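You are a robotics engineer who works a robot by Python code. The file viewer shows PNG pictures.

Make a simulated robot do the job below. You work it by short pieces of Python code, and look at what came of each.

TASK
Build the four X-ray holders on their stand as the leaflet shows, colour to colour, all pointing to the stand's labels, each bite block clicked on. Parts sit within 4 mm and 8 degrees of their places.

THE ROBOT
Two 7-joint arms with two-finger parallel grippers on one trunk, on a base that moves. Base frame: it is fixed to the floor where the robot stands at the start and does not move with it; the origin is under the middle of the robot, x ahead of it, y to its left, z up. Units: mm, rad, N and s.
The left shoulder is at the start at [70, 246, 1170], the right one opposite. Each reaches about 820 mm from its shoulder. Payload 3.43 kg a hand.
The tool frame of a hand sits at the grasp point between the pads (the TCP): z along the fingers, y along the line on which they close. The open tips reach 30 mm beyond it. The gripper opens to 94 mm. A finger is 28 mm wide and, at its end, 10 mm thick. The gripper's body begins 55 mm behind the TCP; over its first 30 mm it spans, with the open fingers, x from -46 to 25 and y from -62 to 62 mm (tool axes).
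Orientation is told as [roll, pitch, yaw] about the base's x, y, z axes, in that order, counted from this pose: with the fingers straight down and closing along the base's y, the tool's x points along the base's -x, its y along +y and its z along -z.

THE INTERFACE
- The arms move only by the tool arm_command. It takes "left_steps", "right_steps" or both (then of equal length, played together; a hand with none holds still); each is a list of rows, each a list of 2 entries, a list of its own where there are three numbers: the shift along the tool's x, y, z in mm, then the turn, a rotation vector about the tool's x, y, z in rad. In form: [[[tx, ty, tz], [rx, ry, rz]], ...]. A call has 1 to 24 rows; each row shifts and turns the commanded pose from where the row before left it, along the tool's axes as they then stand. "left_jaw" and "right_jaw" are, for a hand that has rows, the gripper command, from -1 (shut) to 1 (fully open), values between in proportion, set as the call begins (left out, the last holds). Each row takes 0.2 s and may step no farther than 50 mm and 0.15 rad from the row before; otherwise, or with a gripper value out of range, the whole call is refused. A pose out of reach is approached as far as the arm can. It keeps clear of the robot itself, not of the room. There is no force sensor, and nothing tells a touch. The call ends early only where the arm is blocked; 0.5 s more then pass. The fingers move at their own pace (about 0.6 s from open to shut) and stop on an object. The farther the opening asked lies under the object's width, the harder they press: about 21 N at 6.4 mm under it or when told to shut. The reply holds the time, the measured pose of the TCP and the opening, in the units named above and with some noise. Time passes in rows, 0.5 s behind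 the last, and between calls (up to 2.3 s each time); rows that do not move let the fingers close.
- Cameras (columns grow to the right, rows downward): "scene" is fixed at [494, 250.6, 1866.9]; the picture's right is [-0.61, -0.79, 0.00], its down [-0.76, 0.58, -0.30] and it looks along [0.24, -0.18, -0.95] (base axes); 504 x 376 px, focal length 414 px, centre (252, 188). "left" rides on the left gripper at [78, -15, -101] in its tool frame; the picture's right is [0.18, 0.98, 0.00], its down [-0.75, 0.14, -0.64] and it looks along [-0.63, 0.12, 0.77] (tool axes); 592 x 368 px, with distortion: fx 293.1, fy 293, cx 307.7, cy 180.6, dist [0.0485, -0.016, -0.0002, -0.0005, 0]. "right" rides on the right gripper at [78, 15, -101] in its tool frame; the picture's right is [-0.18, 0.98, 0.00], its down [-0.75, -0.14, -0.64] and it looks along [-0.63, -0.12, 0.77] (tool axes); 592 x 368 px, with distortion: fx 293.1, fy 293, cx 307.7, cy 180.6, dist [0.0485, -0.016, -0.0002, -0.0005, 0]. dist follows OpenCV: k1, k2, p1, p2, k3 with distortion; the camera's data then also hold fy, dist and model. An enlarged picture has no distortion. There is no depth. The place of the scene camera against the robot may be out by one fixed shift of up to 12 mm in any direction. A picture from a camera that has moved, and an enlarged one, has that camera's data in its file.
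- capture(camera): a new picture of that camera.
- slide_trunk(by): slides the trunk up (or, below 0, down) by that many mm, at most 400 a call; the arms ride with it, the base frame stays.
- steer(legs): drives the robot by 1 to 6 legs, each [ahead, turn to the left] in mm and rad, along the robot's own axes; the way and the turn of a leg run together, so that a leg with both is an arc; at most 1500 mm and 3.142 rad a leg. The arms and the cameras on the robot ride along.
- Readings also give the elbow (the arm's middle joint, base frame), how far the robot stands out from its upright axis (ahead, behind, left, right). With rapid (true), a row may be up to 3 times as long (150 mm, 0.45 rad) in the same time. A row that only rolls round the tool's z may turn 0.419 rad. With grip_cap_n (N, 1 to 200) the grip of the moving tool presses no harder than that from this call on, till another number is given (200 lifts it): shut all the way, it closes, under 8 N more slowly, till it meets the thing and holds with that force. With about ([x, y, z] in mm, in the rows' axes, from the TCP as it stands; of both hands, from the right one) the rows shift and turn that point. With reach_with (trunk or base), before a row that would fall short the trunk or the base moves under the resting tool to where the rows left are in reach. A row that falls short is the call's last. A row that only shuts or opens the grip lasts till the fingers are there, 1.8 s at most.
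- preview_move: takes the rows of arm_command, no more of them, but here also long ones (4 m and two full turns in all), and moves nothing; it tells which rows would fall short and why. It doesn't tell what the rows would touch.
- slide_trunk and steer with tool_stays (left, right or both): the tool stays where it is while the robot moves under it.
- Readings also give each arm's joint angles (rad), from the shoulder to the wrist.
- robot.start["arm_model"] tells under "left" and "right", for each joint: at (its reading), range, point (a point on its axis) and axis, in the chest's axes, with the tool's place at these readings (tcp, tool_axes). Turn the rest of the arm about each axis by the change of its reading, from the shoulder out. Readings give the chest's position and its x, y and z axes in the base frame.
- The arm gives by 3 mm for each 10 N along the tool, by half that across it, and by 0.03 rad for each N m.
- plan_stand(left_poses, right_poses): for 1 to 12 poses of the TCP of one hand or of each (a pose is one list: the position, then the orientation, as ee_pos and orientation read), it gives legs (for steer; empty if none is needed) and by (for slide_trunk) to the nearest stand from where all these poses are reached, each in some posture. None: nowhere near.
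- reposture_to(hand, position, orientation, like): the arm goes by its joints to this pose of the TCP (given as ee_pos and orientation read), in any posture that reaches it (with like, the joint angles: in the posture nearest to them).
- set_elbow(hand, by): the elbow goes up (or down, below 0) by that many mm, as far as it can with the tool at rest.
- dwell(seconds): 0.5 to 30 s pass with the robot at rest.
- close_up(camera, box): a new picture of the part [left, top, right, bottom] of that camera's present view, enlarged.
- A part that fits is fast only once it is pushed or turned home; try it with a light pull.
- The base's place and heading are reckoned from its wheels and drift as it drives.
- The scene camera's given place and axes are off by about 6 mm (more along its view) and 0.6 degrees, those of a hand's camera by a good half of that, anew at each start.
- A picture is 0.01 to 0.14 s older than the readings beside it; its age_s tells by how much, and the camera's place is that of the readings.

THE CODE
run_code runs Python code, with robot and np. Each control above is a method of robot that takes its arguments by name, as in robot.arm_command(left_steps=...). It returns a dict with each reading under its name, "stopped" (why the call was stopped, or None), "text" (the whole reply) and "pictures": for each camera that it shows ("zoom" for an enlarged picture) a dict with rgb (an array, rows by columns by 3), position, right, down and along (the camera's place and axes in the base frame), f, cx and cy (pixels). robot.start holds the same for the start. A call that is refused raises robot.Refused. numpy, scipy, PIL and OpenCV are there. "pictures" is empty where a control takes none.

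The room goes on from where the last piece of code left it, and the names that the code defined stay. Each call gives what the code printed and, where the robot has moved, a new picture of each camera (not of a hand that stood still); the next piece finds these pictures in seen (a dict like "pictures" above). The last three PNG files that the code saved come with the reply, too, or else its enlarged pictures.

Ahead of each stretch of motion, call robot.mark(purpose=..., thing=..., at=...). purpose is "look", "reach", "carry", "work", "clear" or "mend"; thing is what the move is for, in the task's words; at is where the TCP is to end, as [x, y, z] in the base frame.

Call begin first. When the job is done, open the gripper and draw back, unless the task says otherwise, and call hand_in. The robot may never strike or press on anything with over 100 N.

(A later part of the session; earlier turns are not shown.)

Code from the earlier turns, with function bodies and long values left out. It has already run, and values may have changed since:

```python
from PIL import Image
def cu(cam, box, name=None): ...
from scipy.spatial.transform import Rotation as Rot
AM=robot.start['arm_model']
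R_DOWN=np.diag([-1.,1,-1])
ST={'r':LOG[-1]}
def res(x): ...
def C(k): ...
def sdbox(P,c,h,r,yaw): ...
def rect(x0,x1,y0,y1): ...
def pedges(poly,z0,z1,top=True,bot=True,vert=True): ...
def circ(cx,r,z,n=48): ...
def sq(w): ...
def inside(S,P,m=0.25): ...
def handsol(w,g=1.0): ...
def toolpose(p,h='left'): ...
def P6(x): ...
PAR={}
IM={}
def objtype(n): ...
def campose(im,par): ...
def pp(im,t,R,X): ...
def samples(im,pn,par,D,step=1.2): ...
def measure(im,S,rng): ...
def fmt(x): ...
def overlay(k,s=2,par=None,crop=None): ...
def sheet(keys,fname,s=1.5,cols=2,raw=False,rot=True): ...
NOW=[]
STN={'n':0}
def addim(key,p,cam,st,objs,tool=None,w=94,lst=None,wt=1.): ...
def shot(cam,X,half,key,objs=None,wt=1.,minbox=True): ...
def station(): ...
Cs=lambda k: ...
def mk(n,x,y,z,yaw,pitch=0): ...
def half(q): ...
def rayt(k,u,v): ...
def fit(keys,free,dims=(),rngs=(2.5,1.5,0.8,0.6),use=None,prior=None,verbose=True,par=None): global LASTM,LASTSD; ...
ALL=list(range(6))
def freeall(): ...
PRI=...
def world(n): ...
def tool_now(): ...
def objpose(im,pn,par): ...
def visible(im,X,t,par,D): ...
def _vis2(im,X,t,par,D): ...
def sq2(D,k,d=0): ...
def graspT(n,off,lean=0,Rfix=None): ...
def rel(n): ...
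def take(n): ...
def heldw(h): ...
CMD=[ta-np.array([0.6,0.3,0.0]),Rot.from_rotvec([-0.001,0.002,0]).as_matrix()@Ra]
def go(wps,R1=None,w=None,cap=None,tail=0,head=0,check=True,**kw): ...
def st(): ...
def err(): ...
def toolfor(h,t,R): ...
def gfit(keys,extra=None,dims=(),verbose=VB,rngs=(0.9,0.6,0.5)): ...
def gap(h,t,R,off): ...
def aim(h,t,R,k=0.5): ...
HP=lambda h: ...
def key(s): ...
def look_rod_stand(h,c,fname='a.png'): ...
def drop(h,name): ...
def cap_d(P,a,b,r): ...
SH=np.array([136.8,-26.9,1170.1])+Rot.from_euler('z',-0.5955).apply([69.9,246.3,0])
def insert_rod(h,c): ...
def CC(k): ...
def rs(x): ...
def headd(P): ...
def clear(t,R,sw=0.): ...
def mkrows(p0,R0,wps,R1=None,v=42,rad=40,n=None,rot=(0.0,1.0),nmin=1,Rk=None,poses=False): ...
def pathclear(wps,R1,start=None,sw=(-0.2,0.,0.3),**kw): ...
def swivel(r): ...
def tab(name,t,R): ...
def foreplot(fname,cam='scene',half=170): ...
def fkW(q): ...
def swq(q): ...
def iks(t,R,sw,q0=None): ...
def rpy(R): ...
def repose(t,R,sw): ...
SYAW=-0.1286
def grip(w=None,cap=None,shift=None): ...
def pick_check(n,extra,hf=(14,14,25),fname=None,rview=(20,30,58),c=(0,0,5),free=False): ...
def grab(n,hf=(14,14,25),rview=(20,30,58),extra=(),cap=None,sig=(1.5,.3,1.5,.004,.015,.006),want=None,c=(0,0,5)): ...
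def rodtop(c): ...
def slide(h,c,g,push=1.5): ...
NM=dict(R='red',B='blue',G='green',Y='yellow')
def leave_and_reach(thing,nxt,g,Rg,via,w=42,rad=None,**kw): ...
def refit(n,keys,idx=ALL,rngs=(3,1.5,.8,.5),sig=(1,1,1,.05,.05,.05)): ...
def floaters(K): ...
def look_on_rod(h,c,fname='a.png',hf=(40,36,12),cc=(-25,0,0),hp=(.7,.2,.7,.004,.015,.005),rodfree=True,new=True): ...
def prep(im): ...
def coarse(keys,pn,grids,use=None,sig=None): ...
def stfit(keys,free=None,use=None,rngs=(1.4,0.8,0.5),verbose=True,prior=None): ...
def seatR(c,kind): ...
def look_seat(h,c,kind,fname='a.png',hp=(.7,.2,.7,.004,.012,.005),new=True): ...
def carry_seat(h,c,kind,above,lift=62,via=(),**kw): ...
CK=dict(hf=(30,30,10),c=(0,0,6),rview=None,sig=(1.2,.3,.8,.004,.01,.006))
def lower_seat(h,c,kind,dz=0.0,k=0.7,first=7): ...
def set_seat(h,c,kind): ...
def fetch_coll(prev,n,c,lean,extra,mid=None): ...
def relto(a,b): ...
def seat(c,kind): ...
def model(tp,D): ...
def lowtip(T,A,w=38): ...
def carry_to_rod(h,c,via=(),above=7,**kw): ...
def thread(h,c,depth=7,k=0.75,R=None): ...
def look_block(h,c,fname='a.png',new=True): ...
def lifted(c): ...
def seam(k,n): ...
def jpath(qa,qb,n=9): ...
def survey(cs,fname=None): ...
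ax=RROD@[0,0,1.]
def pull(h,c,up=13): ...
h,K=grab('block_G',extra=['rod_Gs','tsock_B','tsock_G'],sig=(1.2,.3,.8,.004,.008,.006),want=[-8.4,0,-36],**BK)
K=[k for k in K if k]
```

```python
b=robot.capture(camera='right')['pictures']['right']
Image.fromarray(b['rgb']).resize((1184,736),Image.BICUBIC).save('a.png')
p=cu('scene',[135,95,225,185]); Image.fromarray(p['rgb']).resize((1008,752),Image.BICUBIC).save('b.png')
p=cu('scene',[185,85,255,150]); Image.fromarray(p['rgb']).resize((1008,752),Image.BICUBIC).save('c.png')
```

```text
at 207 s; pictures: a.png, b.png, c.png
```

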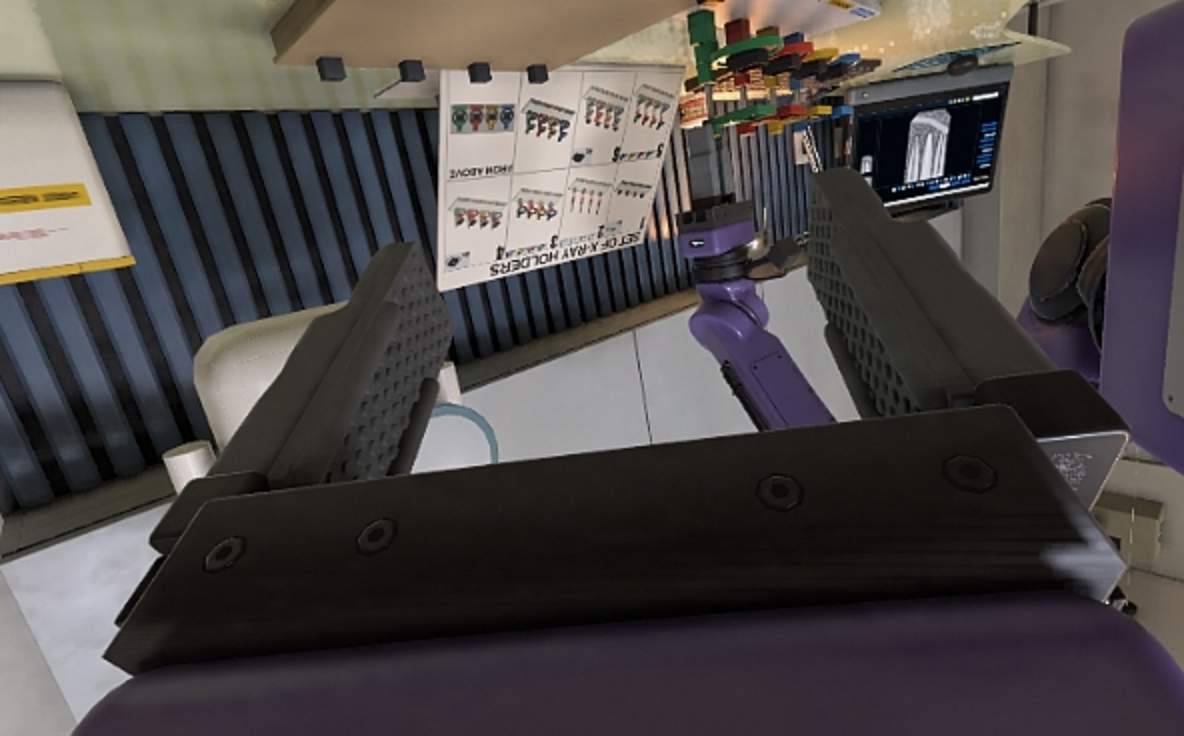

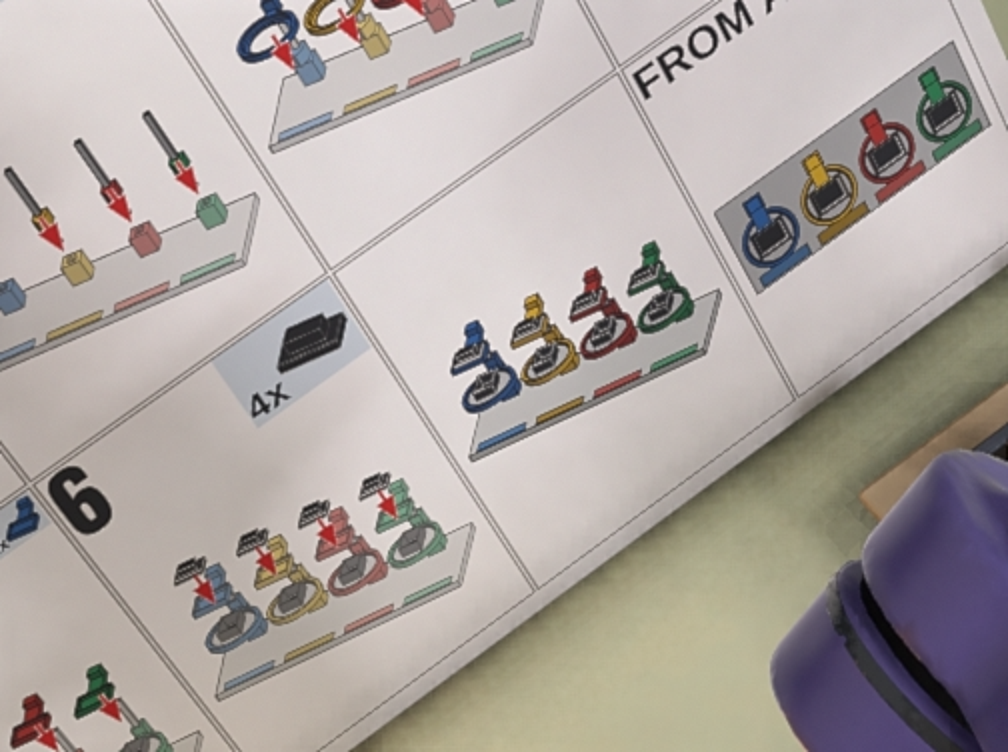

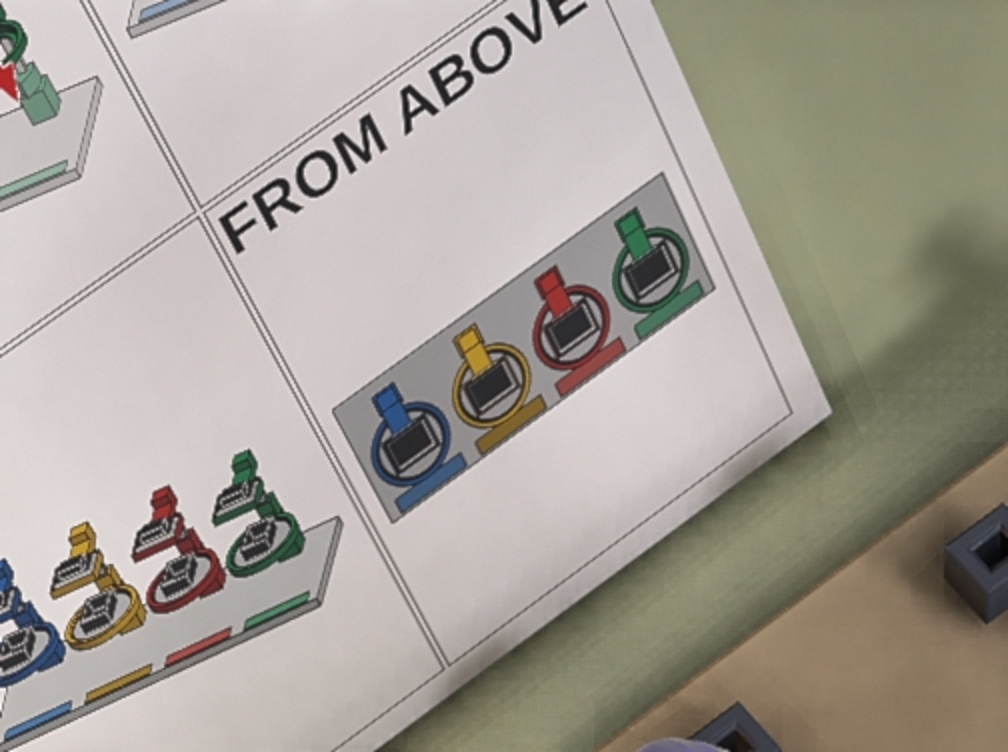

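```python
print(SH, AM['left']['range'], ST['r']['left_joint angles'], ST['r']['trunk travel left (down, up)'])
RSN=Rot.from_euler('z',0.024).as_matrix()
for n in ['sens_1','sens_2','sens_3','sens_4']:
    for lean in (0,0.1,0.2):
        g,Rg=graspT(n,[0,0,8.5],lean=lean,Rfix=RSN)
        s=''
        for sw in(-0.4,0,0.4):
            q,e=iks(g,Rg,sw); s+=' | sw%.1f e%.1f %s'%(sw,e,np.round(q,2).tolist())
        print(n,lean,g.round(),clear(g,Rg,0),s)
for c in 'BG':
    t,R=seat(c,'sens') if c=='B' else (heldw(h)[0]+heldw(h)[1]@[-46.8,0,2.8],heldw(h)[1])
    for lean in(0,.1,.2):
        Rl=R@Rot.from_euler('y',lean).as_matrix(); g=t+[0,0,8.5]+Rl@[0,0,30]; q,e=iks(g,Rl@R_DOWN,-0.2); print(c,lean,g.round(),round(e,2),q.round(2),clear(g,Rl@R_DOWN)['reach'])
```

```text
[ 332.82  137.8  1170.1 ] [[-1.15192, 2.96706], [-0.40143, 2.56563], [-2.56563, 2.56563], [0.03491, 2.51327], [-2.86234, 2.86234], [-2.86234, 2.86234], [-3.00197, 3.00197]] [2.752, -0.075, -0.661, 2.128, 0.661, -0.904, -0.197] [-750.0, 90.0]
sens_1 0 [593.  23. 939.] {'body': 221, 'cam': 280, 'wrist': 214, 'fore': 215, 'reach': 287}  | sw-0.4 e0.0 [2.69, -0.32, -0.27, 2.39, 1.02, -0.62, -0.13] | sw0.0 e0.0 [2.77, 0.06, -0.17, 2.39, 0.11, -0.44, 0.55] | sw0.4 e0.0 [2.82, 0.45, -0.09, 2.39, -0.7, -0.62, 1.33]
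sens_1 0.1 [596.  23. 939.] {'body': 219, 'cam': 271, 'wrist': 206, 'fore': 207, 'reach': 307}  | sw-0.4 e0.0 [2.64, -0.29, -0.31, 2.32, 0.98, -0.76, -0.04] | sw0.0 e0.0 [2.73, 0.08, -0.19, 2.32, 0.23, -0.58, 0.48] | sw0.4 e0.0 [2.79, 0.46, -0.1, 2.32, -0.49, -0.7, 1.14]
sens_1 0.2 [599.  23. 939.] {'body': 219, 'cam': 262, 'wrist': 200, 'fore': 201, 'reach': 328}  | sw-0.4 e0.0 [2.58, -0.26, -0.35, 2.24, 0.95, -0.89, 0.03] | sw0.0 e0.0 [2.69, 0.11, -0.21, 2.24, 0.32, -0.73, 0.46] | sw0.4 e0.0 [2.75, 0.48, -0.1, 2.24, -0.31, -0.81, 1.02]
sens_2 0 [594. -52. 939.] {'body': 167, 'cam': 224, 'wrist': 148, 'fore': 149, 'reach': 326}  | sw-0.4 e1.2 [2.68, -0.38, -0.1, 2.25, 0.94, -0.67, 0.19] | sw0.0 e0.0 [2.69, -0.01, 0.03, 2.25, 0.13, -0.52, 0.78] | sw0.4 e0.0 [2.66, 0.36, 0.16, 2.25, -0.61, -0.67, 1.47]
sens_2 0.1 [597. -52. 939.] {'body': 164, 'cam': 216, 'wrist': 137, 'fore': 138, 'reach': 343}  | sw-0.4 e0.0 [2.62, -0.37, -0.16, 2.18, 0.97, -0.82, 0.22] | sw0.0 e0.0 [2.65, 0.0, -0.01, 2.18, 0.28, -0.65, 0.68] | sw0.4 e0.0 [2.63, 0.38, 0.14, 2.18, -0.4, -0.75, 1.28]
sens_2 0.2 [600. -52. 939.] {'body': 164, 'cam': 205, 'wrist': 129, 'fore': 130, 'reach': 362}  | sw-0.4 e0.0 [2.56, -0.34, -0.2, 2.11, 0.98, -0.96, 0.25] | sw0.0 e0.0 [2.61, 0.02, -0.04, 2.11, 0.38, -0.78, 0.64] | sw0.4 e0.0 [2.59, 0.39, 0.13, 2.11, -0.23, -0.84, 1.15]
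sens_3 0 [ 596. -127.  939.] {'body': 109, 'cam': 158, 'wrist': 91, 'fore': 91, 'reach': 375}  | sw-0.4 e8.6 [2.63, -0.38, 0.03, 2.05, 0.76, -0.71, 0.54] | sw0.0 e0.0 [2.6, -0.1, 0.16, 2.05, 0.16, -0.62, 0.97] | sw0.4 e0.0 [2.51, 0.25, 0.34, 2.05, -0.5, -0.75, 1.55]
sens_3 0.1 [ 599. -127.  939.] {'body': 106, 'cam': 153, 'wrist': 75, 'fore': 77, 'reach': 391}  | sw-0.4 e6.3 [2.57, -0.38, -0.03, 1.99, 0.86, -0.86, 0.51] | sw0.0 e0.0 [2.56, -0.08, 0.13, 1.99, 0.31, -0.74, 0.87] | sw0.4 e0.0 [2.48, 0.26, 0.32, 1.99, -0.31, -0.82, 1.38]
sens_3 0.2 [ 602. -127.  939.] {'body': 105, 'cam': 148, 'wrist': 63, 'fore': 65, 'reach': 407}  | sw-0.4 e3.7 [2.51, -0.38, -0.09, 1.92, 0.95, -1.01, 0.5] | sw0.0 e0.0 [2.51, -0.07, 0.09, 1.92, 0.43, -0.87, 0.81] | sw0.4 e0.0 [2.45, 0.27, 0.3, 1.92, -0.15, -0.9, 1.26]
sens_4 0 [ 598. -202.  939.] {'body': 70, 'cam': 99, 'wrist': 34, 'fore': 36, 'reach': 433}  | sw-0.4 e16.8 [2.53, -0.38, 0.12, 1.82, 0.59, -0.8, 0.85] | sw0.0 e0.0 [2.49, -0.19, 0.25, 1.81, 0.2, -0.76, 1.13] | sw0.4 e0.0 [2.37, 0.12, 0.46, 1.81, -0.39, -0.86, 1.6]
sens_4 0.1 [ 601. -202.  939.] {'body': 66, 'cam': 93, 'wrist': 34, 'fore': 36, 'reach': 446}  | sw-0.4 e14.4 [2.48, -0.38, 0.06, 1.76, 0.73, -0.93, 0.79] | sw0.0 e0.0 [2.45, -0.18, 0.21, 1.75, 0.34, -0.87, 1.03] | sw0.4 e0.0 [2.35, 0.13, 0.44, 1.75, -0.22, -0.92, 1.46]
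sens_4 0.2 [ 604. -202.  939.] {'body': 65, 'cam': 87, 'wrist': 15, 'fore': 18, 'reach': 460}  | sw-0.4 e11.8 [2.42, -0.38, 0.0, 1.69, 0.85, -1.08, 0.75] | sw0.0 e0.0 [2.4, -0.16, 0.17, 1.69, 0.46, -0.99, 0.97] | sw0.4 e0.0 [2.31, 0.14, 0.42, 1.69, -0.06, -1.01, 1.35]
B 0 [ 665.  375. 1031.] 0.0 [ 2.82  0.31 -1.23  1.92  0.53 -0.97 -0.71] 408
B 0.1 [ 668.  375. 1030.] 0.0 [ 2.8   0.34 -1.19  1.85  0.46 -1.07 -0.57] 425
B 0.2 [ 671.  375. 1030.] 0.0 [ 2.76  0.38 -1.15  1.78  0.41 -1.18 -0.45] 441
G 0 [ 634.  135. 1031.] 0.0 [ 2.94 -0.1  -0.63  2.33  0.51 -0.84 -0.15] 304
G 0.1 [ 637.  134. 1030.] 0.0 [ 2.89 -0.07 -0.63  2.25  0.5  -0.97 -0.06] 325
G 0.2 [ 640.  134. 1030.] 0.0 [ 2.84 -0.03 -0.62  2.17  0.5  -1.1   0.01] 346
at 207 s; pictures: none, as the robot has not moved
```

```python
g,Rg=graspT('sens_4',[0,0,8.2],lean=0.03,Rfix=RSN)
p=CMD[0].copy(); via=[p+[2,0,40],[680,50,1056],[625,-110,985],g+[0,3,34]]
kw=dict(rad=[20,40,70,20],rot=(0.15,0.8),v=40)
rows=mkrows(CMD[0],CMD[1],via+[g],Rg,**kw); print(g,len(rows),robot.preview_move(left_steps=rows)['text'])
Ps,Rs=pathclear(via+[g],Rg,sw=(-0.3,0,0.3),**kw)
for P_,R_ in zip(Ps,Rs): print(P_.round(),clear(P_,R_,0))
```

```text
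[ 598.53 -201.77  938.84] 14 every row is in reach
14 rows {'body': 50, 'cam': 85, 'wrist': 34, 'fore': 34, 'reach': 437}
[ 690.  128. 1020.] {'body': 274, 'cam': 328, 'wrist': 294, 'fore': 294, 'reach': 357}
[ 690.  128. 1026.] {'body': 273, 'cam': 328, 'wrist': 294, 'fore': 294, 'reach': 358}
[ 691.  128. 1043.] {'body': 271, 'cam': 327, 'wrist': 293, 'fore': 293, 'reach': 362}
[ 689.  110. 1059.] {'body': 252, 'cam': 309, 'wrist': 275, 'fore': 275, 'reach': 364}
[ 683.   72. 1057.] {'body': 215, 'cam': 274, 'wrist': 238, 'fore': 238, 'reach': 363}
[ 674.   35. 1048.] {'body': 179, 'cam': 239, 'wrist': 202, 'fore': 202, 'reach': 363}
[ 663.   -0. 1034.] {'body': 147, 'cam': 210, 'wrist': 169, 'fore': 169, 'reach': 362}
[ 651.  -35. 1018.] {'body': 121, 'cam': 186, 'wrist': 138, 'fore': 138, 'reach': 366}
[ 639.  -69. 1003.] {'body': 99, 'cam': 166, 'wrist': 109, 'fore': 109, 'reach': 373}
[ 627. -105.  991.] {'body': 85, 'cam': 152, 'wrist': 83, 'fore': 83, 'reach': 385}
[ 616. -141.  981.] {'body': 68, 'cam': 122, 'wrist': 61, 'fore': 60, 'reach': 401}
[ 605. -177.  976.] {'body': 50, 'cam': 94, 'wrist': 48, 'fore': 48, 'reach': 420}
[ 599. -199.  961.] {'body': 54, 'cam': 85, 'wrist': 34, 'fore': 34, 'reach': 433}
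[ 599. -201.  944.] {'body': 65, 'cam': 94, 'wrist': 34, 'fore': 35, 'reach': 436}
[ 599. -202.  939.] {'body': 69, 'cam': 97, 'wrist': 34, 'fore': 36, 'reach': 437}
at 207 s; pictures: scene
```

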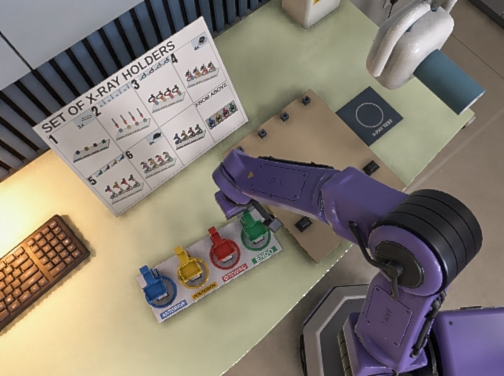

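```python
g,Rg=graspT('sens_4',[0,0,8.4],lean=0.0,Rfix=RSN)
via=[p+[2,0,40],[680,50,1056],[625,-110,985],g+[0,3,34]]
drop(h,'block_Gs')
leave_and_reach('green bite block','sensor for the blue holder',g,Rg,via,w=38,**kw)
d,K=pick_check('sens_4',['sens_3','tsock_R','tsock_Y'],hf=(24,26,10),c=(0,0,6),rview=None,free=True); print(swivel(ST['r']))
want=(Rg@R_DOWN).T@(world('sens_4')[0]-g); print(want)
sheet(K[:2],'a.png',s=1.4)
```

```text
placed block_Gs [ 681.03  128.84  989.7     8.63   -8.74 -133.47]
t 208.0 L [ 688.4  128.  1019.3] [  -4.   -9. -112.] w 38.5 stopped None ["left joints allow a turn about the tool's z of: [3.316, -1.745]"]
t 211.1 L [ 597.6 -202.9  939.2] [ 1. -2. 27.] w 38.5 stopped None ["left joints allow a turn about the tool's z of: [5.236, -0.175]"]
station 89 tool by cam [ 598.14 -202.02  939.5 ] [ 3.9 -1.8 26.5] right cam [ 270.2 -435.4 1048.8] [717.2 645.3 263.1]
actual-cmd [ 0.12 -0.83  0.74  3.46 -2.56  2.69]
part in hand frame [ -0.11   0.37 -39.15  -3.4    2.64  -3.62]
(-0.04, array([ 451.,  -30., 1377.]))
[  0.09  -0.33 -38.4 ]
at 211 s; pictures: scene, left, a.png
```

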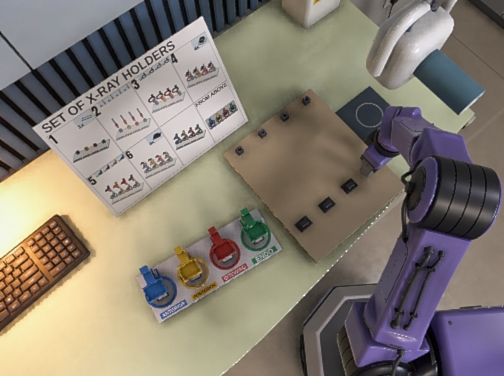

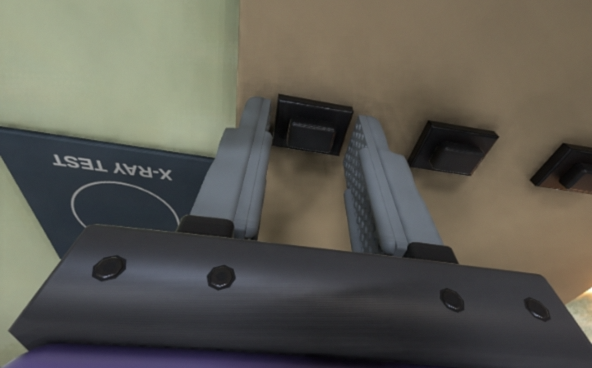

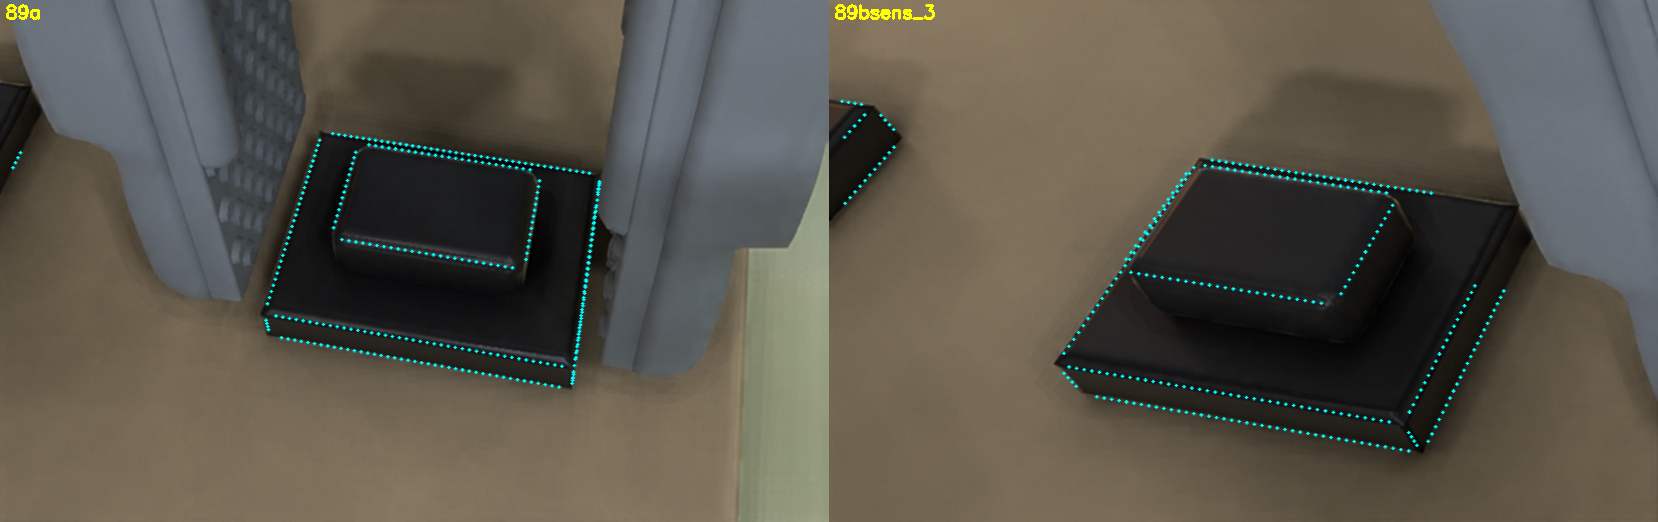

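```python
SK=dict(hf=(22,24,10),c=(0,0,6),rview=None,sig=(1.2,.3,.8,.004,.01,.008))
robot.mark(purpose='carry',thing='sensor for the blue holder',at=(seat('B','sens')[0]+[0,0,38]).tolist())
h,K=grab('sens_4',extra=['sens_3','sens_2','tsock_Y'],want=[0,0,-37.6],**SK)
print(ST['r']['left_width'])
sheet(K[:2],'a.png',s=1.4)
```

```text
t 211.8 L [ 597.4 -203.   939. ] [ 1. -2. 27.] w 20.9 stopped None ["left joints allow a turn about the tool's z of: [5.236, -0.175]"]
station 90 tool by cam [ 597.91 -202.08  939.24] [ 3.4 -2.4 26.3] right cam [ 270.  -435.3 1048.8] [716.9 645.6 263.2]
n 538 med|r| 0.118
sens_4@ [0.08, -0.02, -38.38, 0.14, 4.92, -0.92] sd [0.32, 0.26, 0.57, 3.96, 8.46, 6.44]
actual-cmd [-0.04 -1.14  1.04  3.02 -2.16  2.4 ]
20.9
at 212 s; pictures: scene, left, a.png
```

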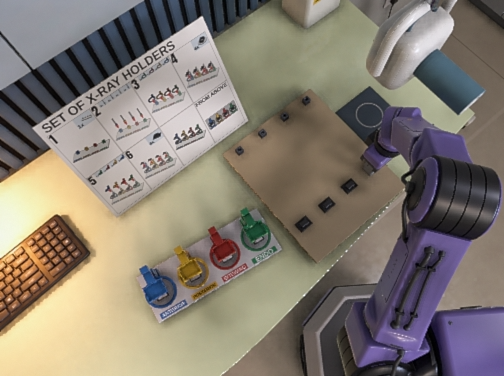

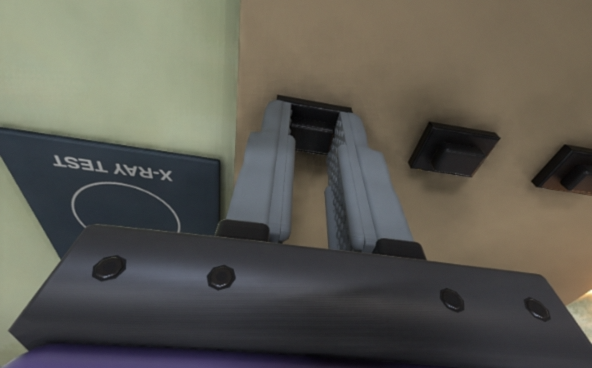

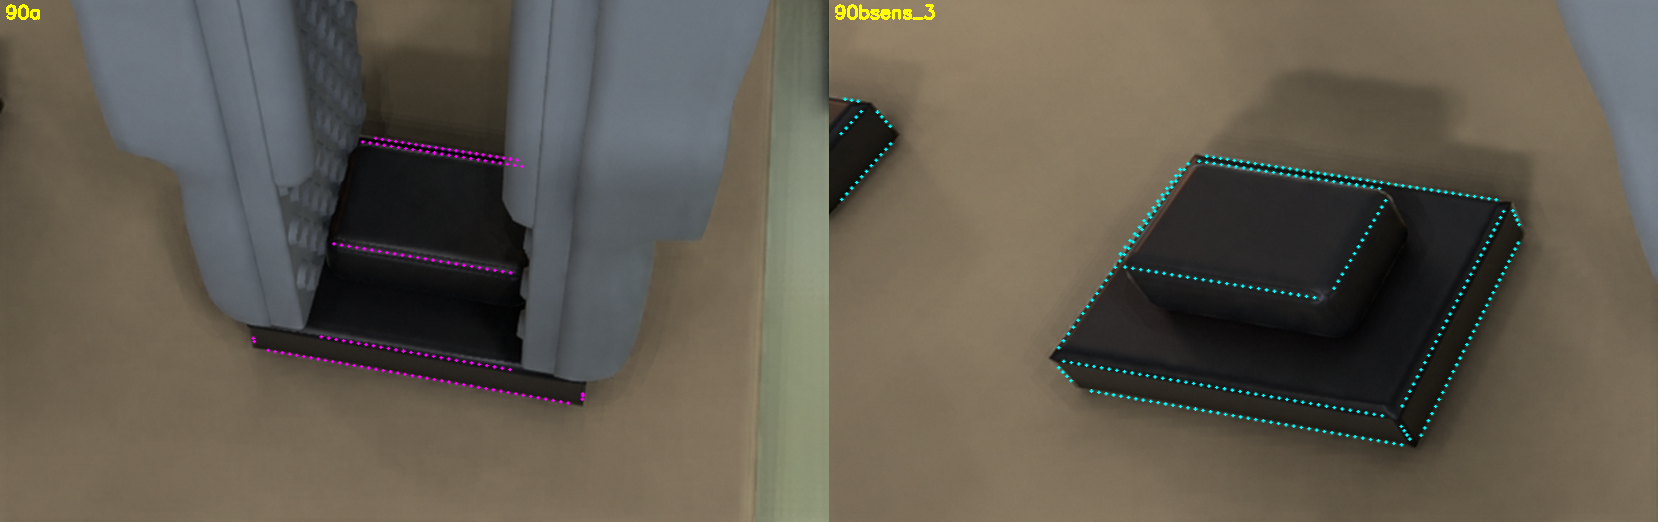

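```python
def plan_sens(h,c,via,above=12,**kw):
    PAR[h][3]=0; t,R=seatR(c,'sens'); tp,Rp=toolfor(h,t+[0,0,above],R)
    wps=list(via)+[np.r_[tp[:2],1066],tp]; kw=dict(dict(rot=(0.1,0.85),v=42),**kw)
    rows=mkrows(CMD[0],CMD[1],wps,Rp,**kw); print(len(rows),robot.preview_move(left_steps=rows)['text'])
    Ps,Rs=pathclear(wps,Rp,sw=(-0.3,0,0.3),**kw); print(np.round(Ps).tolist()); return wps,Rp,kw
def seatR(c,kind):
    t,R=seat(c,kind)
    e=Rot.from_matrix(R).as_euler('xyz')
    R=Rot.from_euler('xyz',[0,e[1],SYAW]).as_matrix() if kind=='coll' else Rot.from_euler('xyz',[e[0]*.5,e[1],(SYAW+e[2])/2]).as_matrix()
    return t,R
p=CMD[0].copy()
wps,Rp,kw=plan_sens(h,'B',[p+[0,2,36],[627,-110,995],[680,50,1066]],rad=[20,60,60,20])
for c in 'BYRG': print(c,fmt(PAR['block_%ss'%c]))
```

```text
21 every row is in reach
21 rows {'body': 50, 'cam': 84, 'wrist': 33, 'fore': 33, 'reach': 433}
[[598.0, -202.0, 938.0], [598.0, -202.0, 942.0], [598.0, -201.0, 953.0], [600.0, -194.0, 971.0], [607.0, -170.0, 981.0], [618.0, -137.0, 989.0], [630.0, -100.0, 1001.0], [642.0, -64.0, 1016.0], [654.0, -27.0, 1032.0], [666.0, 9.0, 1047.0], [674.0, 47.0, 1059.0], [677.0, 88.0, 1065.0], [676.0, 129.0, 1066.0], [674.0, 170.0, 1066.0], [672.0, 211.0, 1066.0], [670.0, 253.0, 1066.0], [668.0, 294.0, 1066.0], [667.0, 329.0, 1066.0], [665.0, 356.0, 1066.0], [665.0, 373.0, 1058.0], [664.0, 376.0, 1046.0], [664.0, 376.0, 1042.0]]
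B [ 711.61  369.49  989.91    8.06  -13.01 -131.89]
Y [ 701.49  290.07  989.8     4.53  -13.83 -127.27]
R [ 690.95  209.13  989.66    9.43  -15.41 -128.59]
G [ 681.03  128.84  989.7     8.63   -8.74 -133.47]
at 212 s; pictures: scene
```

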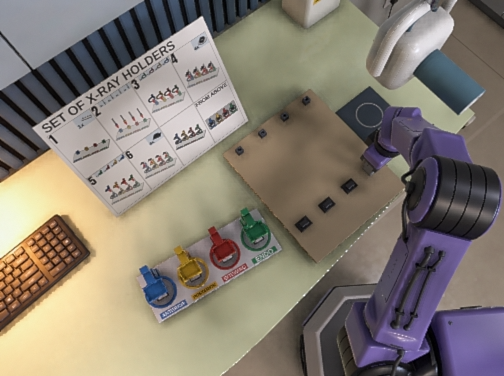

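```python
def look_sens(h,c,fname='a.png',hp=(.6,.2,.6,.004,.01,.006),new=True):
    if new: st()
    o=[n for n in 'BYRG' if n!=c]; o.sort(key=lambda n:abs('BYRG'.index(n)-'BYRG'.index(c)))
    p=heldw(h)[0]; s0=seat(c,'sens')[0]; r0=world('block_%ss'%c)[0]; sn='st_L%d'%STN['n']
    K=[shot('left',(p+s0)/2+[0,0,3],[24,26,12],key('a')),shot('left',r0+[-12,0,5],[22,16,14],key('a3')),shot('left',world('block_%ss'%o[0])[0]+[-25,0,5],[42,26,12],key('c'))]
    K+=[shot('left',world('rod_%ss'%n)[0]+[0,0,5],[14,14,38],key('b'+n)) for n in o[:2]]
    K+=[shot('right',np.r_[p[:2]+[15,0],955],[45,30,68],key('r'),wt=.6),shot('right',(p+s0)/2+[8,0,6],[28,22,18],key('r2'),wt=.8)]
    K=[k for k in K if k]
    stfit([key('r')],use=[o_ for o_ in NOW if o_!=h],verbose=False)
    PRI[sn]=(np.zeros(6),[1,1,1.,.0015,.0015,.0015])
    coarse([k for k in K if IM[k]['cam']=='left'],sn,{0:np.arange(-2.1,2.2,.7),1:np.arange(-2.1,2.2,.7),2:np.arange(-2.1,2.2,.7)},use=[o_ for o_ in NOW if o_!=h])
    fr,pr=floaters(K); fr[h]=ALL; pr[h]=(PAR[h].copy(),hp)
    stfit(K,fr,prior=pr,verbose=[h,'block_%ss'%c,sn],rngs=(1.2,.7,.5)); err(); g=gap(h,*seat(c,'sens'),[0,0,0])
    if fname: sheet([key('a'),key('r2')],fname,s=1.4)
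    return g
go(wps,Rp,**kw)
gp=look_sens(h,'B'); print(swivel(ST['r']))
```

```text
t 216.4 L [ 663.3  375.8 1042.2] [   2.  -22. -125.] w 20.9 stopped None ["left joints allow a turn about the tool's z of: [2.443, -4.014]"]
station 91 tool by cam [ 662.49  376.84 1043.06] [   4.3  -19.9 -124.7] right cam [ 270.3 -435.1 1048.8] [717.  645.5 263. ]
n 6349 med|r| 0.134
block_Bs [711.66, 369.66, 989.87, 7.42, -12.43, -137.04] sd [0.18, 0.19, 0.17, 3.59, 2.89, 3.38]
sens_4@ [-0.11, -0.03, -38.26, -1.1, 4.28, -0.93] sd [0.14, 0.18, 0.22, 3.52, 5.18, 5.03]
st_L91 [1.12, -1.39, 0.25, -0.67, -0.28, 0.21] sd [0.29, 0.31, 0.26, 1.09, 1.19, 1.05]
actual-cmd [-0.74 -0.19  0.89 -0.65 -2.3   4.9 ]
gap [-0.68 -0.63 13.05 -4.7  -3.5  11.72]
(-0.34, array([ 487.,  153., 1417.]))
at 216 s; pictures: scene, left, a.png
```

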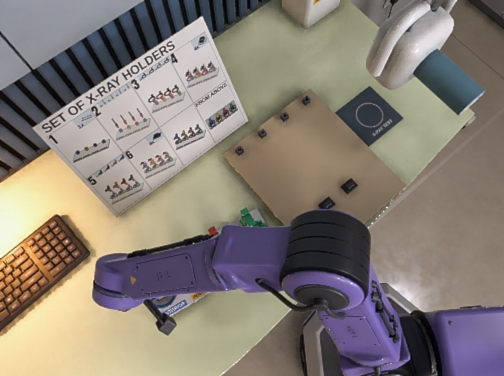

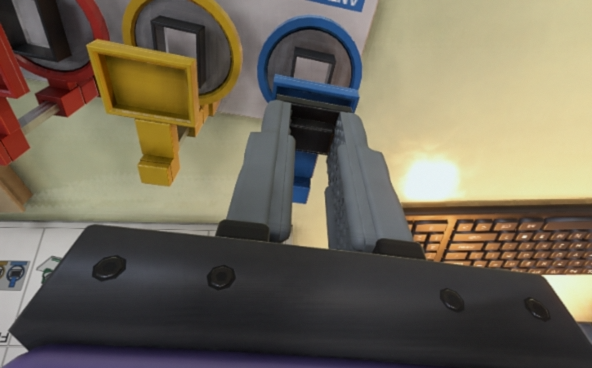

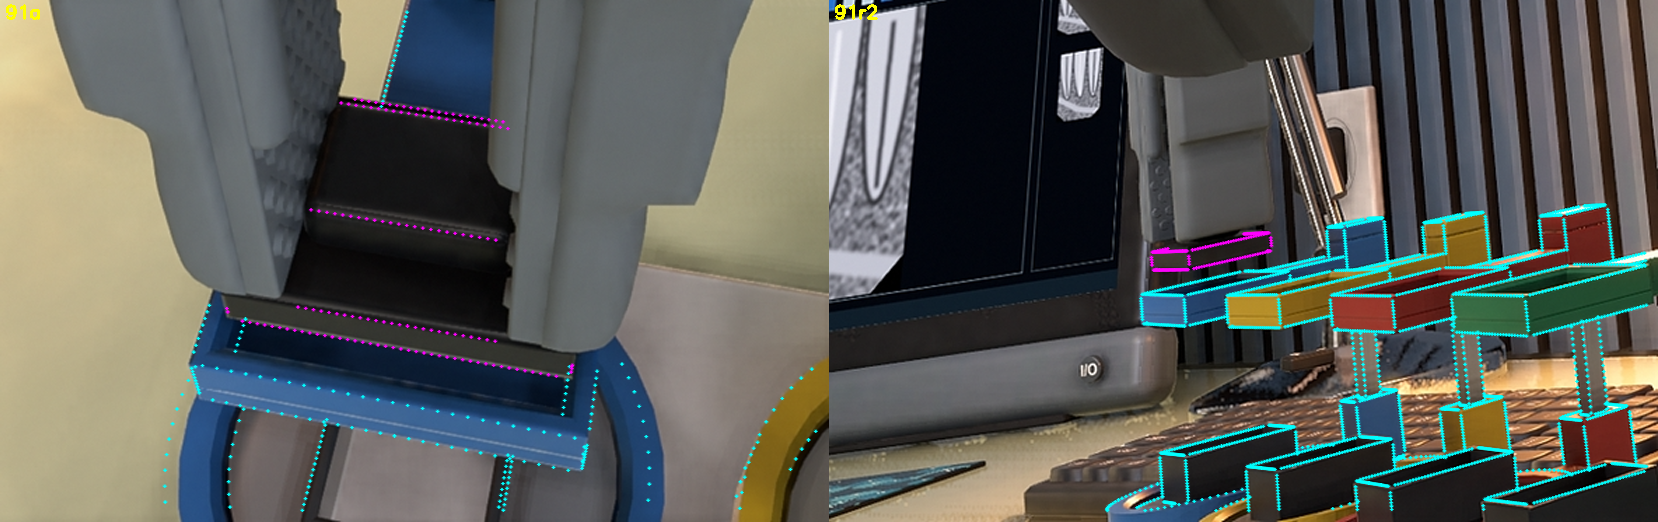

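```python
for c in 'BYRG':
    for n in('rod','ring','coll','block'):
        print(n,c,fmt(relto('%s_%ss'%(n,c),'ssock_'+c)), np.round(relto('%s_%ss'%(n,c),'ssock_'+c)[3:]*1000))
K=[shot('left',seat(c,'coll')[0],[40,40,14],key('k'+c)) for c in 'BY']
sheet(K,'a.png',s=1.5)
```

```text
rod B [ -0.     0.     2.05   7.27 -17.11  10.53] [  7. -17.  11.]
ring B [  0.11  -0.09  18.29 -12.18 -34.2  -43.2 ] [-12. -34. -43.]
coll B [-46.67  -0.28  19.54 -17.91  -4.34 -16.6 ] [-18.  -4. -17.]
block B [ -1.05  -0.91  74.32   7.42 -12.43  -8.44] [  7. -12.  -8.]
rod Y [  0.02   0.08   1.97   0.53 -16.33  -4.17] [  1. -16.  -4.]
ring Y [ -0.23  -0.38  18.52 -12.22 -30.96  -7.41] [-12. -31.  -7.]
coll Y [-47.59   0.95  19.38 -14.86   2.25 -11.58] [-15.   2. -12.]
block Y [ -1.28   0.15  74.14  -3.09 -10.67   4.98] [ -3. -11.   5.]
rod R [ -0.08  -0.1    2.01  10.02 -12.52 -10.44] [ 10. -13. -10.]
ring R [ -0.17  -0.71  18.53  10.45 -37.78  -4.64] [ 10. -38.  -5.]
coll R [-47.63  -1.05  19.58  -4.81  -3.49 -32.6 ] [ -5.  -3. -33.]
block R [ -0.98  -0.81  74.19   6.88 -15.59   4.01] [  7. -16.   4.]
rod G [-0.02  0.01  1.99  4.71 -7.2  14.93] [ 5. -7. 15.]
ring G [ -0.01  -0.17  18.34   6.6  -35.88   2.75] [  7. -36.   3.]
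coll G [-47.14   0.11  19.32  -8.62   6.78   1.02] [-9.  7.  1.]
block G [ -1.08  -0.79  74.15  11.26 -13.57  -2.8 ] [ 11. -14.  -3.]
at 216 s; pictures: a.png
```

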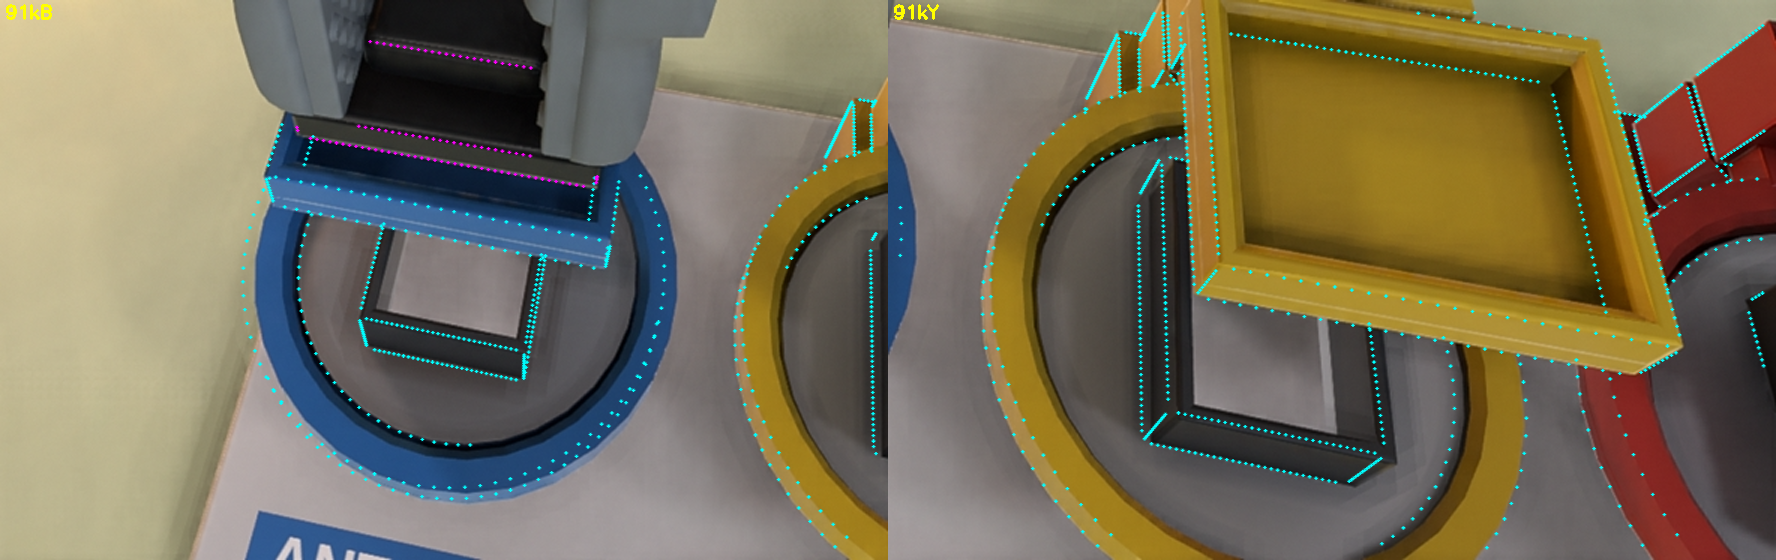

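```python
def nominal(cs='BYRG',kinds=('ring','coll')):
    for c in cs:
        t,R=world('ssock_'+c)
        for k,x in dict(ring=[-0.1,-0.1,18.4,0,-.035,0],coll=[-47.2,0,19.4,0,-.02,0]).items():
            if k in kinds: PAR['%s_%ss'%(k,c)]=np.r_[t+R@x[:3],x[3],x[4],SYAW+x[5]]
nominal('B',('ring',))
KK=K+[key('a'),key('a3'),key('c'),key('r'),key('r2'),key('bY'),key('bR')]; KK=[k for k in KK if k in IM]
fr,pr=floaters(KK); fr[h]=ALL; pr[h]=(PAR[h].copy(),(.6,.2,.6,.004,.01,.006))
stfit(KK,fr,prior=pr,verbose=[h,'block_Bs'],rngs=(1.5,.8,.5)); err(); gp=gap(h,*seat('B','sens'),[0,0,0])
for c in 'BY':
    for n in('ring','coll','block'): print(n,c,fmt(relto('%s_%ss'%(n,c),'ssock_'+c)))
sheet(K,'b.png',s=1.3)
def lower_sens(h,c,dz=0.0,k=0.7,first=8.5):
    PAR[h][3]=0; t,R=seatR(c,'sens'); a,Ra=aim(h,t+R@[0,0,first],R,k); b,_=aim(h,t+R@[0,0,dz],R,k)
    go([a,b],Ra,n=5,rad=2,rot=(0,0.35))
    return look_sens(h,c)
assert np.abs(gp[:2]).max()<1.5
gp=lower_sens(h,'B',dz=0.2)
```

```text
n 7551 med|r| 0.123
block_Bs [711.61, 369.76, 989.84, 7.03, -11.93, -136.45] sd [0.16, 0.18, 0.17, 3.55, 2.83, 2.95]
sens_4@ [-0.1, -0.1, -38.33, -1.73, 3.27, -0.93] sd [0.11, 0.16, 0.17, 3.51, 5.02, 4.65]
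actual-cmd [-0.92 -0.12  0.98 -0.87 -2.31  4.99]
gap [-0.8  -0.74 13.07 -5.17 -5.06 11.22]
ring B [ -0.2   -0.12  18.39  -0.34 -35.38  -0.24]
coll B [-46.6   -0.19  19.52 -14.81  -5.17  -9.08]
block B [ -1.11  -0.81  74.29   7.03 -11.93  -7.85]
ring Y [ -0.29  -0.28  18.49  -2.45 -36.19  -6.7 ]
coll Y [-47.78   0.62  19.42 -12.05   1.48  -8.57]
block Y [-1.39  0.15 74.13 -5.43 -9.87  5.37]
t 217.7 L [ 663.7  375.8 1031.1] [   8.  -12. -134.] w 20.9 stopped None ["left joints allow a turn about the tool's z of: [2.443, -4.014]"]
station 92 tool by cam [ 664.7   376.48 1030.45] [   6.2  -13.2 -133.7] right cam [ 270.5 -435.  1048.9] [717.1 645.6 262.7]
n 6199 med|r| 0.129
block_Bs [711.75, 370.35, 989.67, 3.51, -9.79, -128.74] sd [0.17, 0.18, 0.17, 4.94, 3.13, 3.08]
sens_4@ [0.46, -0.1, -38.7, 0.14, -3.32, -1.17] sd [0.17, 0.2, 0.21, 3.88, 6.78, 5.63]
st_L92 [0.55, -0.63, 0.72, 0.59, -0.56, 0.32] sd [0.28, 0.3, 0.24, 1.09, 1.21, 1.04]
actual-cmd [-0.06 -0.29  1.33  2.95 -0.57  1.72]
gap [ 1.05 -0.25  0.54  3.47 -7.24 -5.85]
at 218 s; pictures: scene, left, b.png, a.png
```

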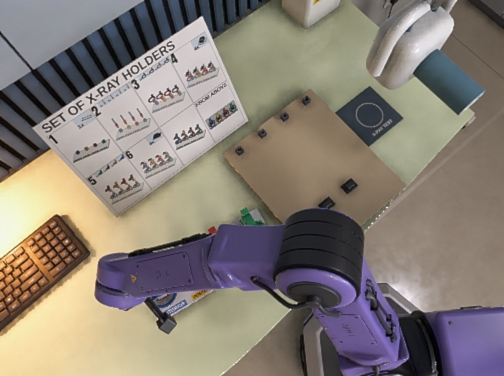

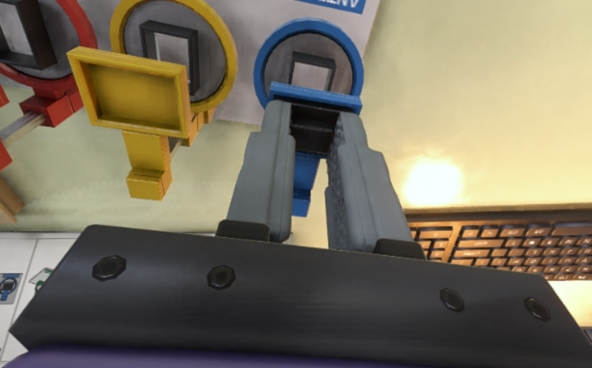

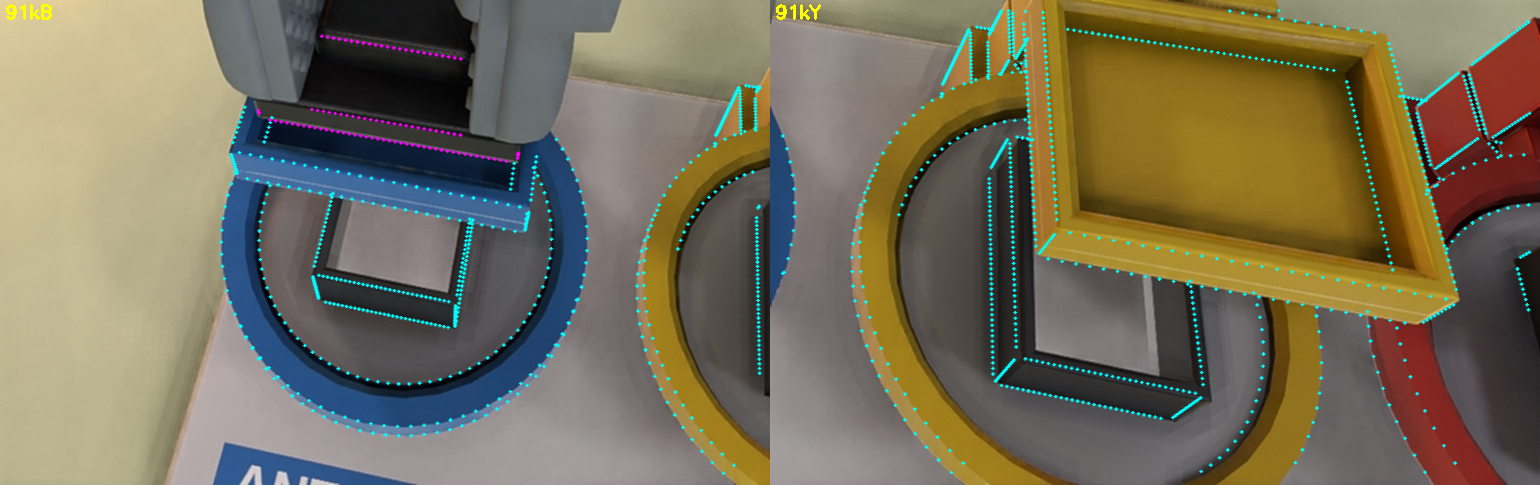

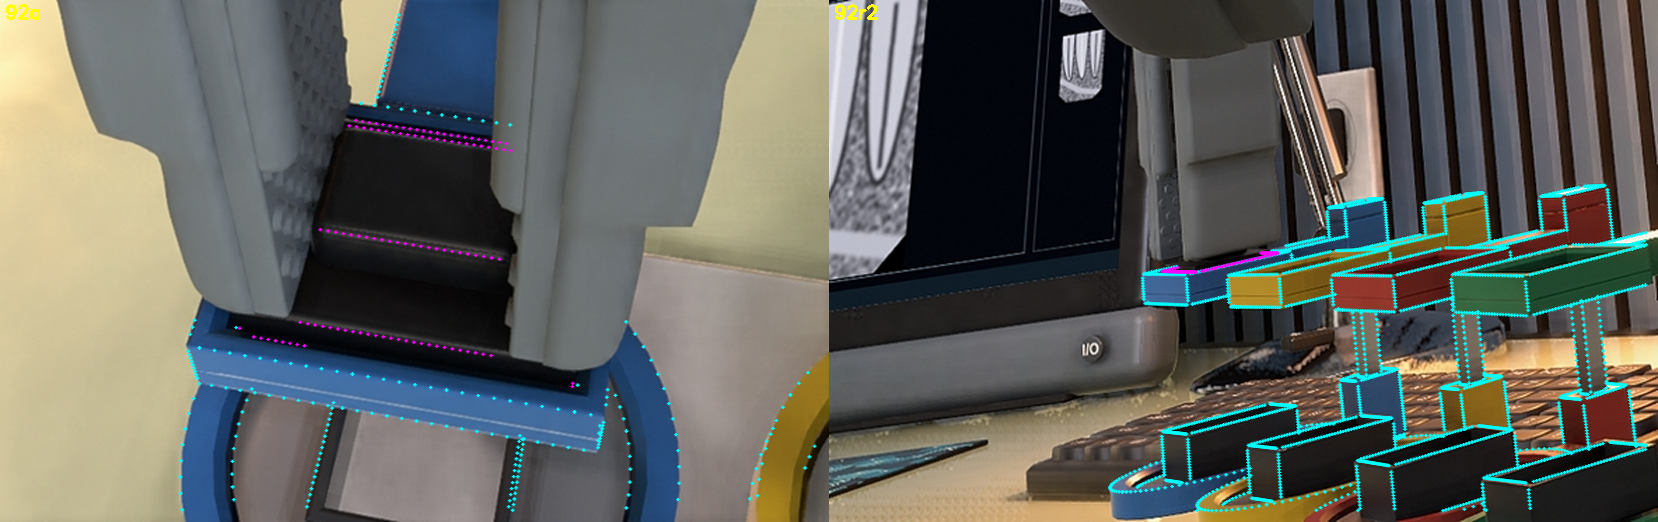

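```python
g,Rg=graspT('sens_3',[0,0,7.9],lean=0.0,Rfix=RSN); g=g+[0,0.6,0]
p=CMD[0].copy(); via=[p+[0,0,36],[680,70,1062],g+[6,22,52],g+[0,0,20]]
kw=dict(rad=[20,60,30,8],rot=(0.15,0.8),v=42)
rows=mkrows(CMD[0],CMD[1],via+[g],Rg,**kw); print(g,len(rows),robot.preview_move(left_steps=rows)['text'])
Ps,Rs=pathclear(via+[g],Rg,sw=(-0.3,0,0.3),**kw); print(np.round(Ps).tolist())
```

```text
[ 596.02 -126.26  938.55] 19 every row is in reach
19 rows {'body': 100, 'cam': 150, 'wrist': 89, 'fore': 90, 'reach': 412}
[[665.0, 376.0, 1030.0], [665.0, 376.0, 1034.0], [665.0, 376.0, 1047.0], [666.0, 365.0, 1064.0], [667.0, 335.0, 1065.0], [669.0, 295.0, 1065.0], [671.0, 254.0, 1064.0], [673.0, 212.0, 1064.0], [675.0, 171.0, 1063.0], [677.0, 129.0, 1063.0], [676.0, 88.0, 1060.0], [668.0, 48.0, 1051.0], [654.0, 11.0, 1038.0], [638.0, -24.0, 1023.0], [622.0, -60.0, 1009.0], [607.0, -93.0, 994.0], [599.0, -115.0, 975.0], [596.0, -126.0, 956.0], [596.0, -126.0, 943.0], [596.0, -126.0, 939.0]]
at 218 s; pictures: scene
```

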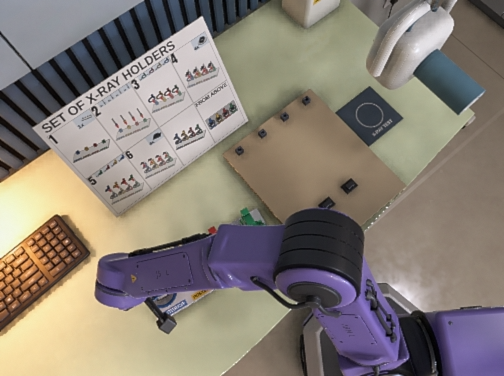

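```python
set_seat(h,'B','sens')
leave_and_reach('sensor in the blue holder','sensor for the yellow holder',g,Rg,via,w=36,**kw)
d,K=pick_check('sens_3',['sens_2','tsock_R','tsock_Y'],hf=(24,26,10),c=(0,0,6),rview=None,free=True); print(swivel(ST['r']))
K2=shot('right',seat('B','sens')[0]+[5,0,6],[26,22,16],key('r2'),wt=.8)
sheet([K[0],K2],'a.png',s=1.4)
```

```text
placed sens_Bs [ 666.3   375.97  992.52    7.04  -17.   -134.62]
t 218.3 L [ 663.8  375.7 1030.9] [   8.  -13. -134.] w 36.0 stopped None ["left joints allow a turn about the tool's z of: [2.443, -4.014]"]
t 222.5 L [ 597.5 -126.3  939.4] [ 2.  0. 23.] w 36.0 stopped None ["left joints allow a turn about the tool's z of: [5.061, -0.349]"]
station 93 tool by cam [ 596.25 -125.96  939.83] [ 1.8 -0.1 22.3] right cam [ 270.2 -435.5 1048.8] [717.  645.5 263.2]
actual-cmd [ 0.59 -0.45  1.67  1.38 -1.24 -1.85]
part in hand frame [ -0.68  -0.59 -39.57  -1.35   1.27   1.49]
(-0.11, array([ 438.,   -6., 1400.]))
at 223 s; pictures: scene, left, a.png
```

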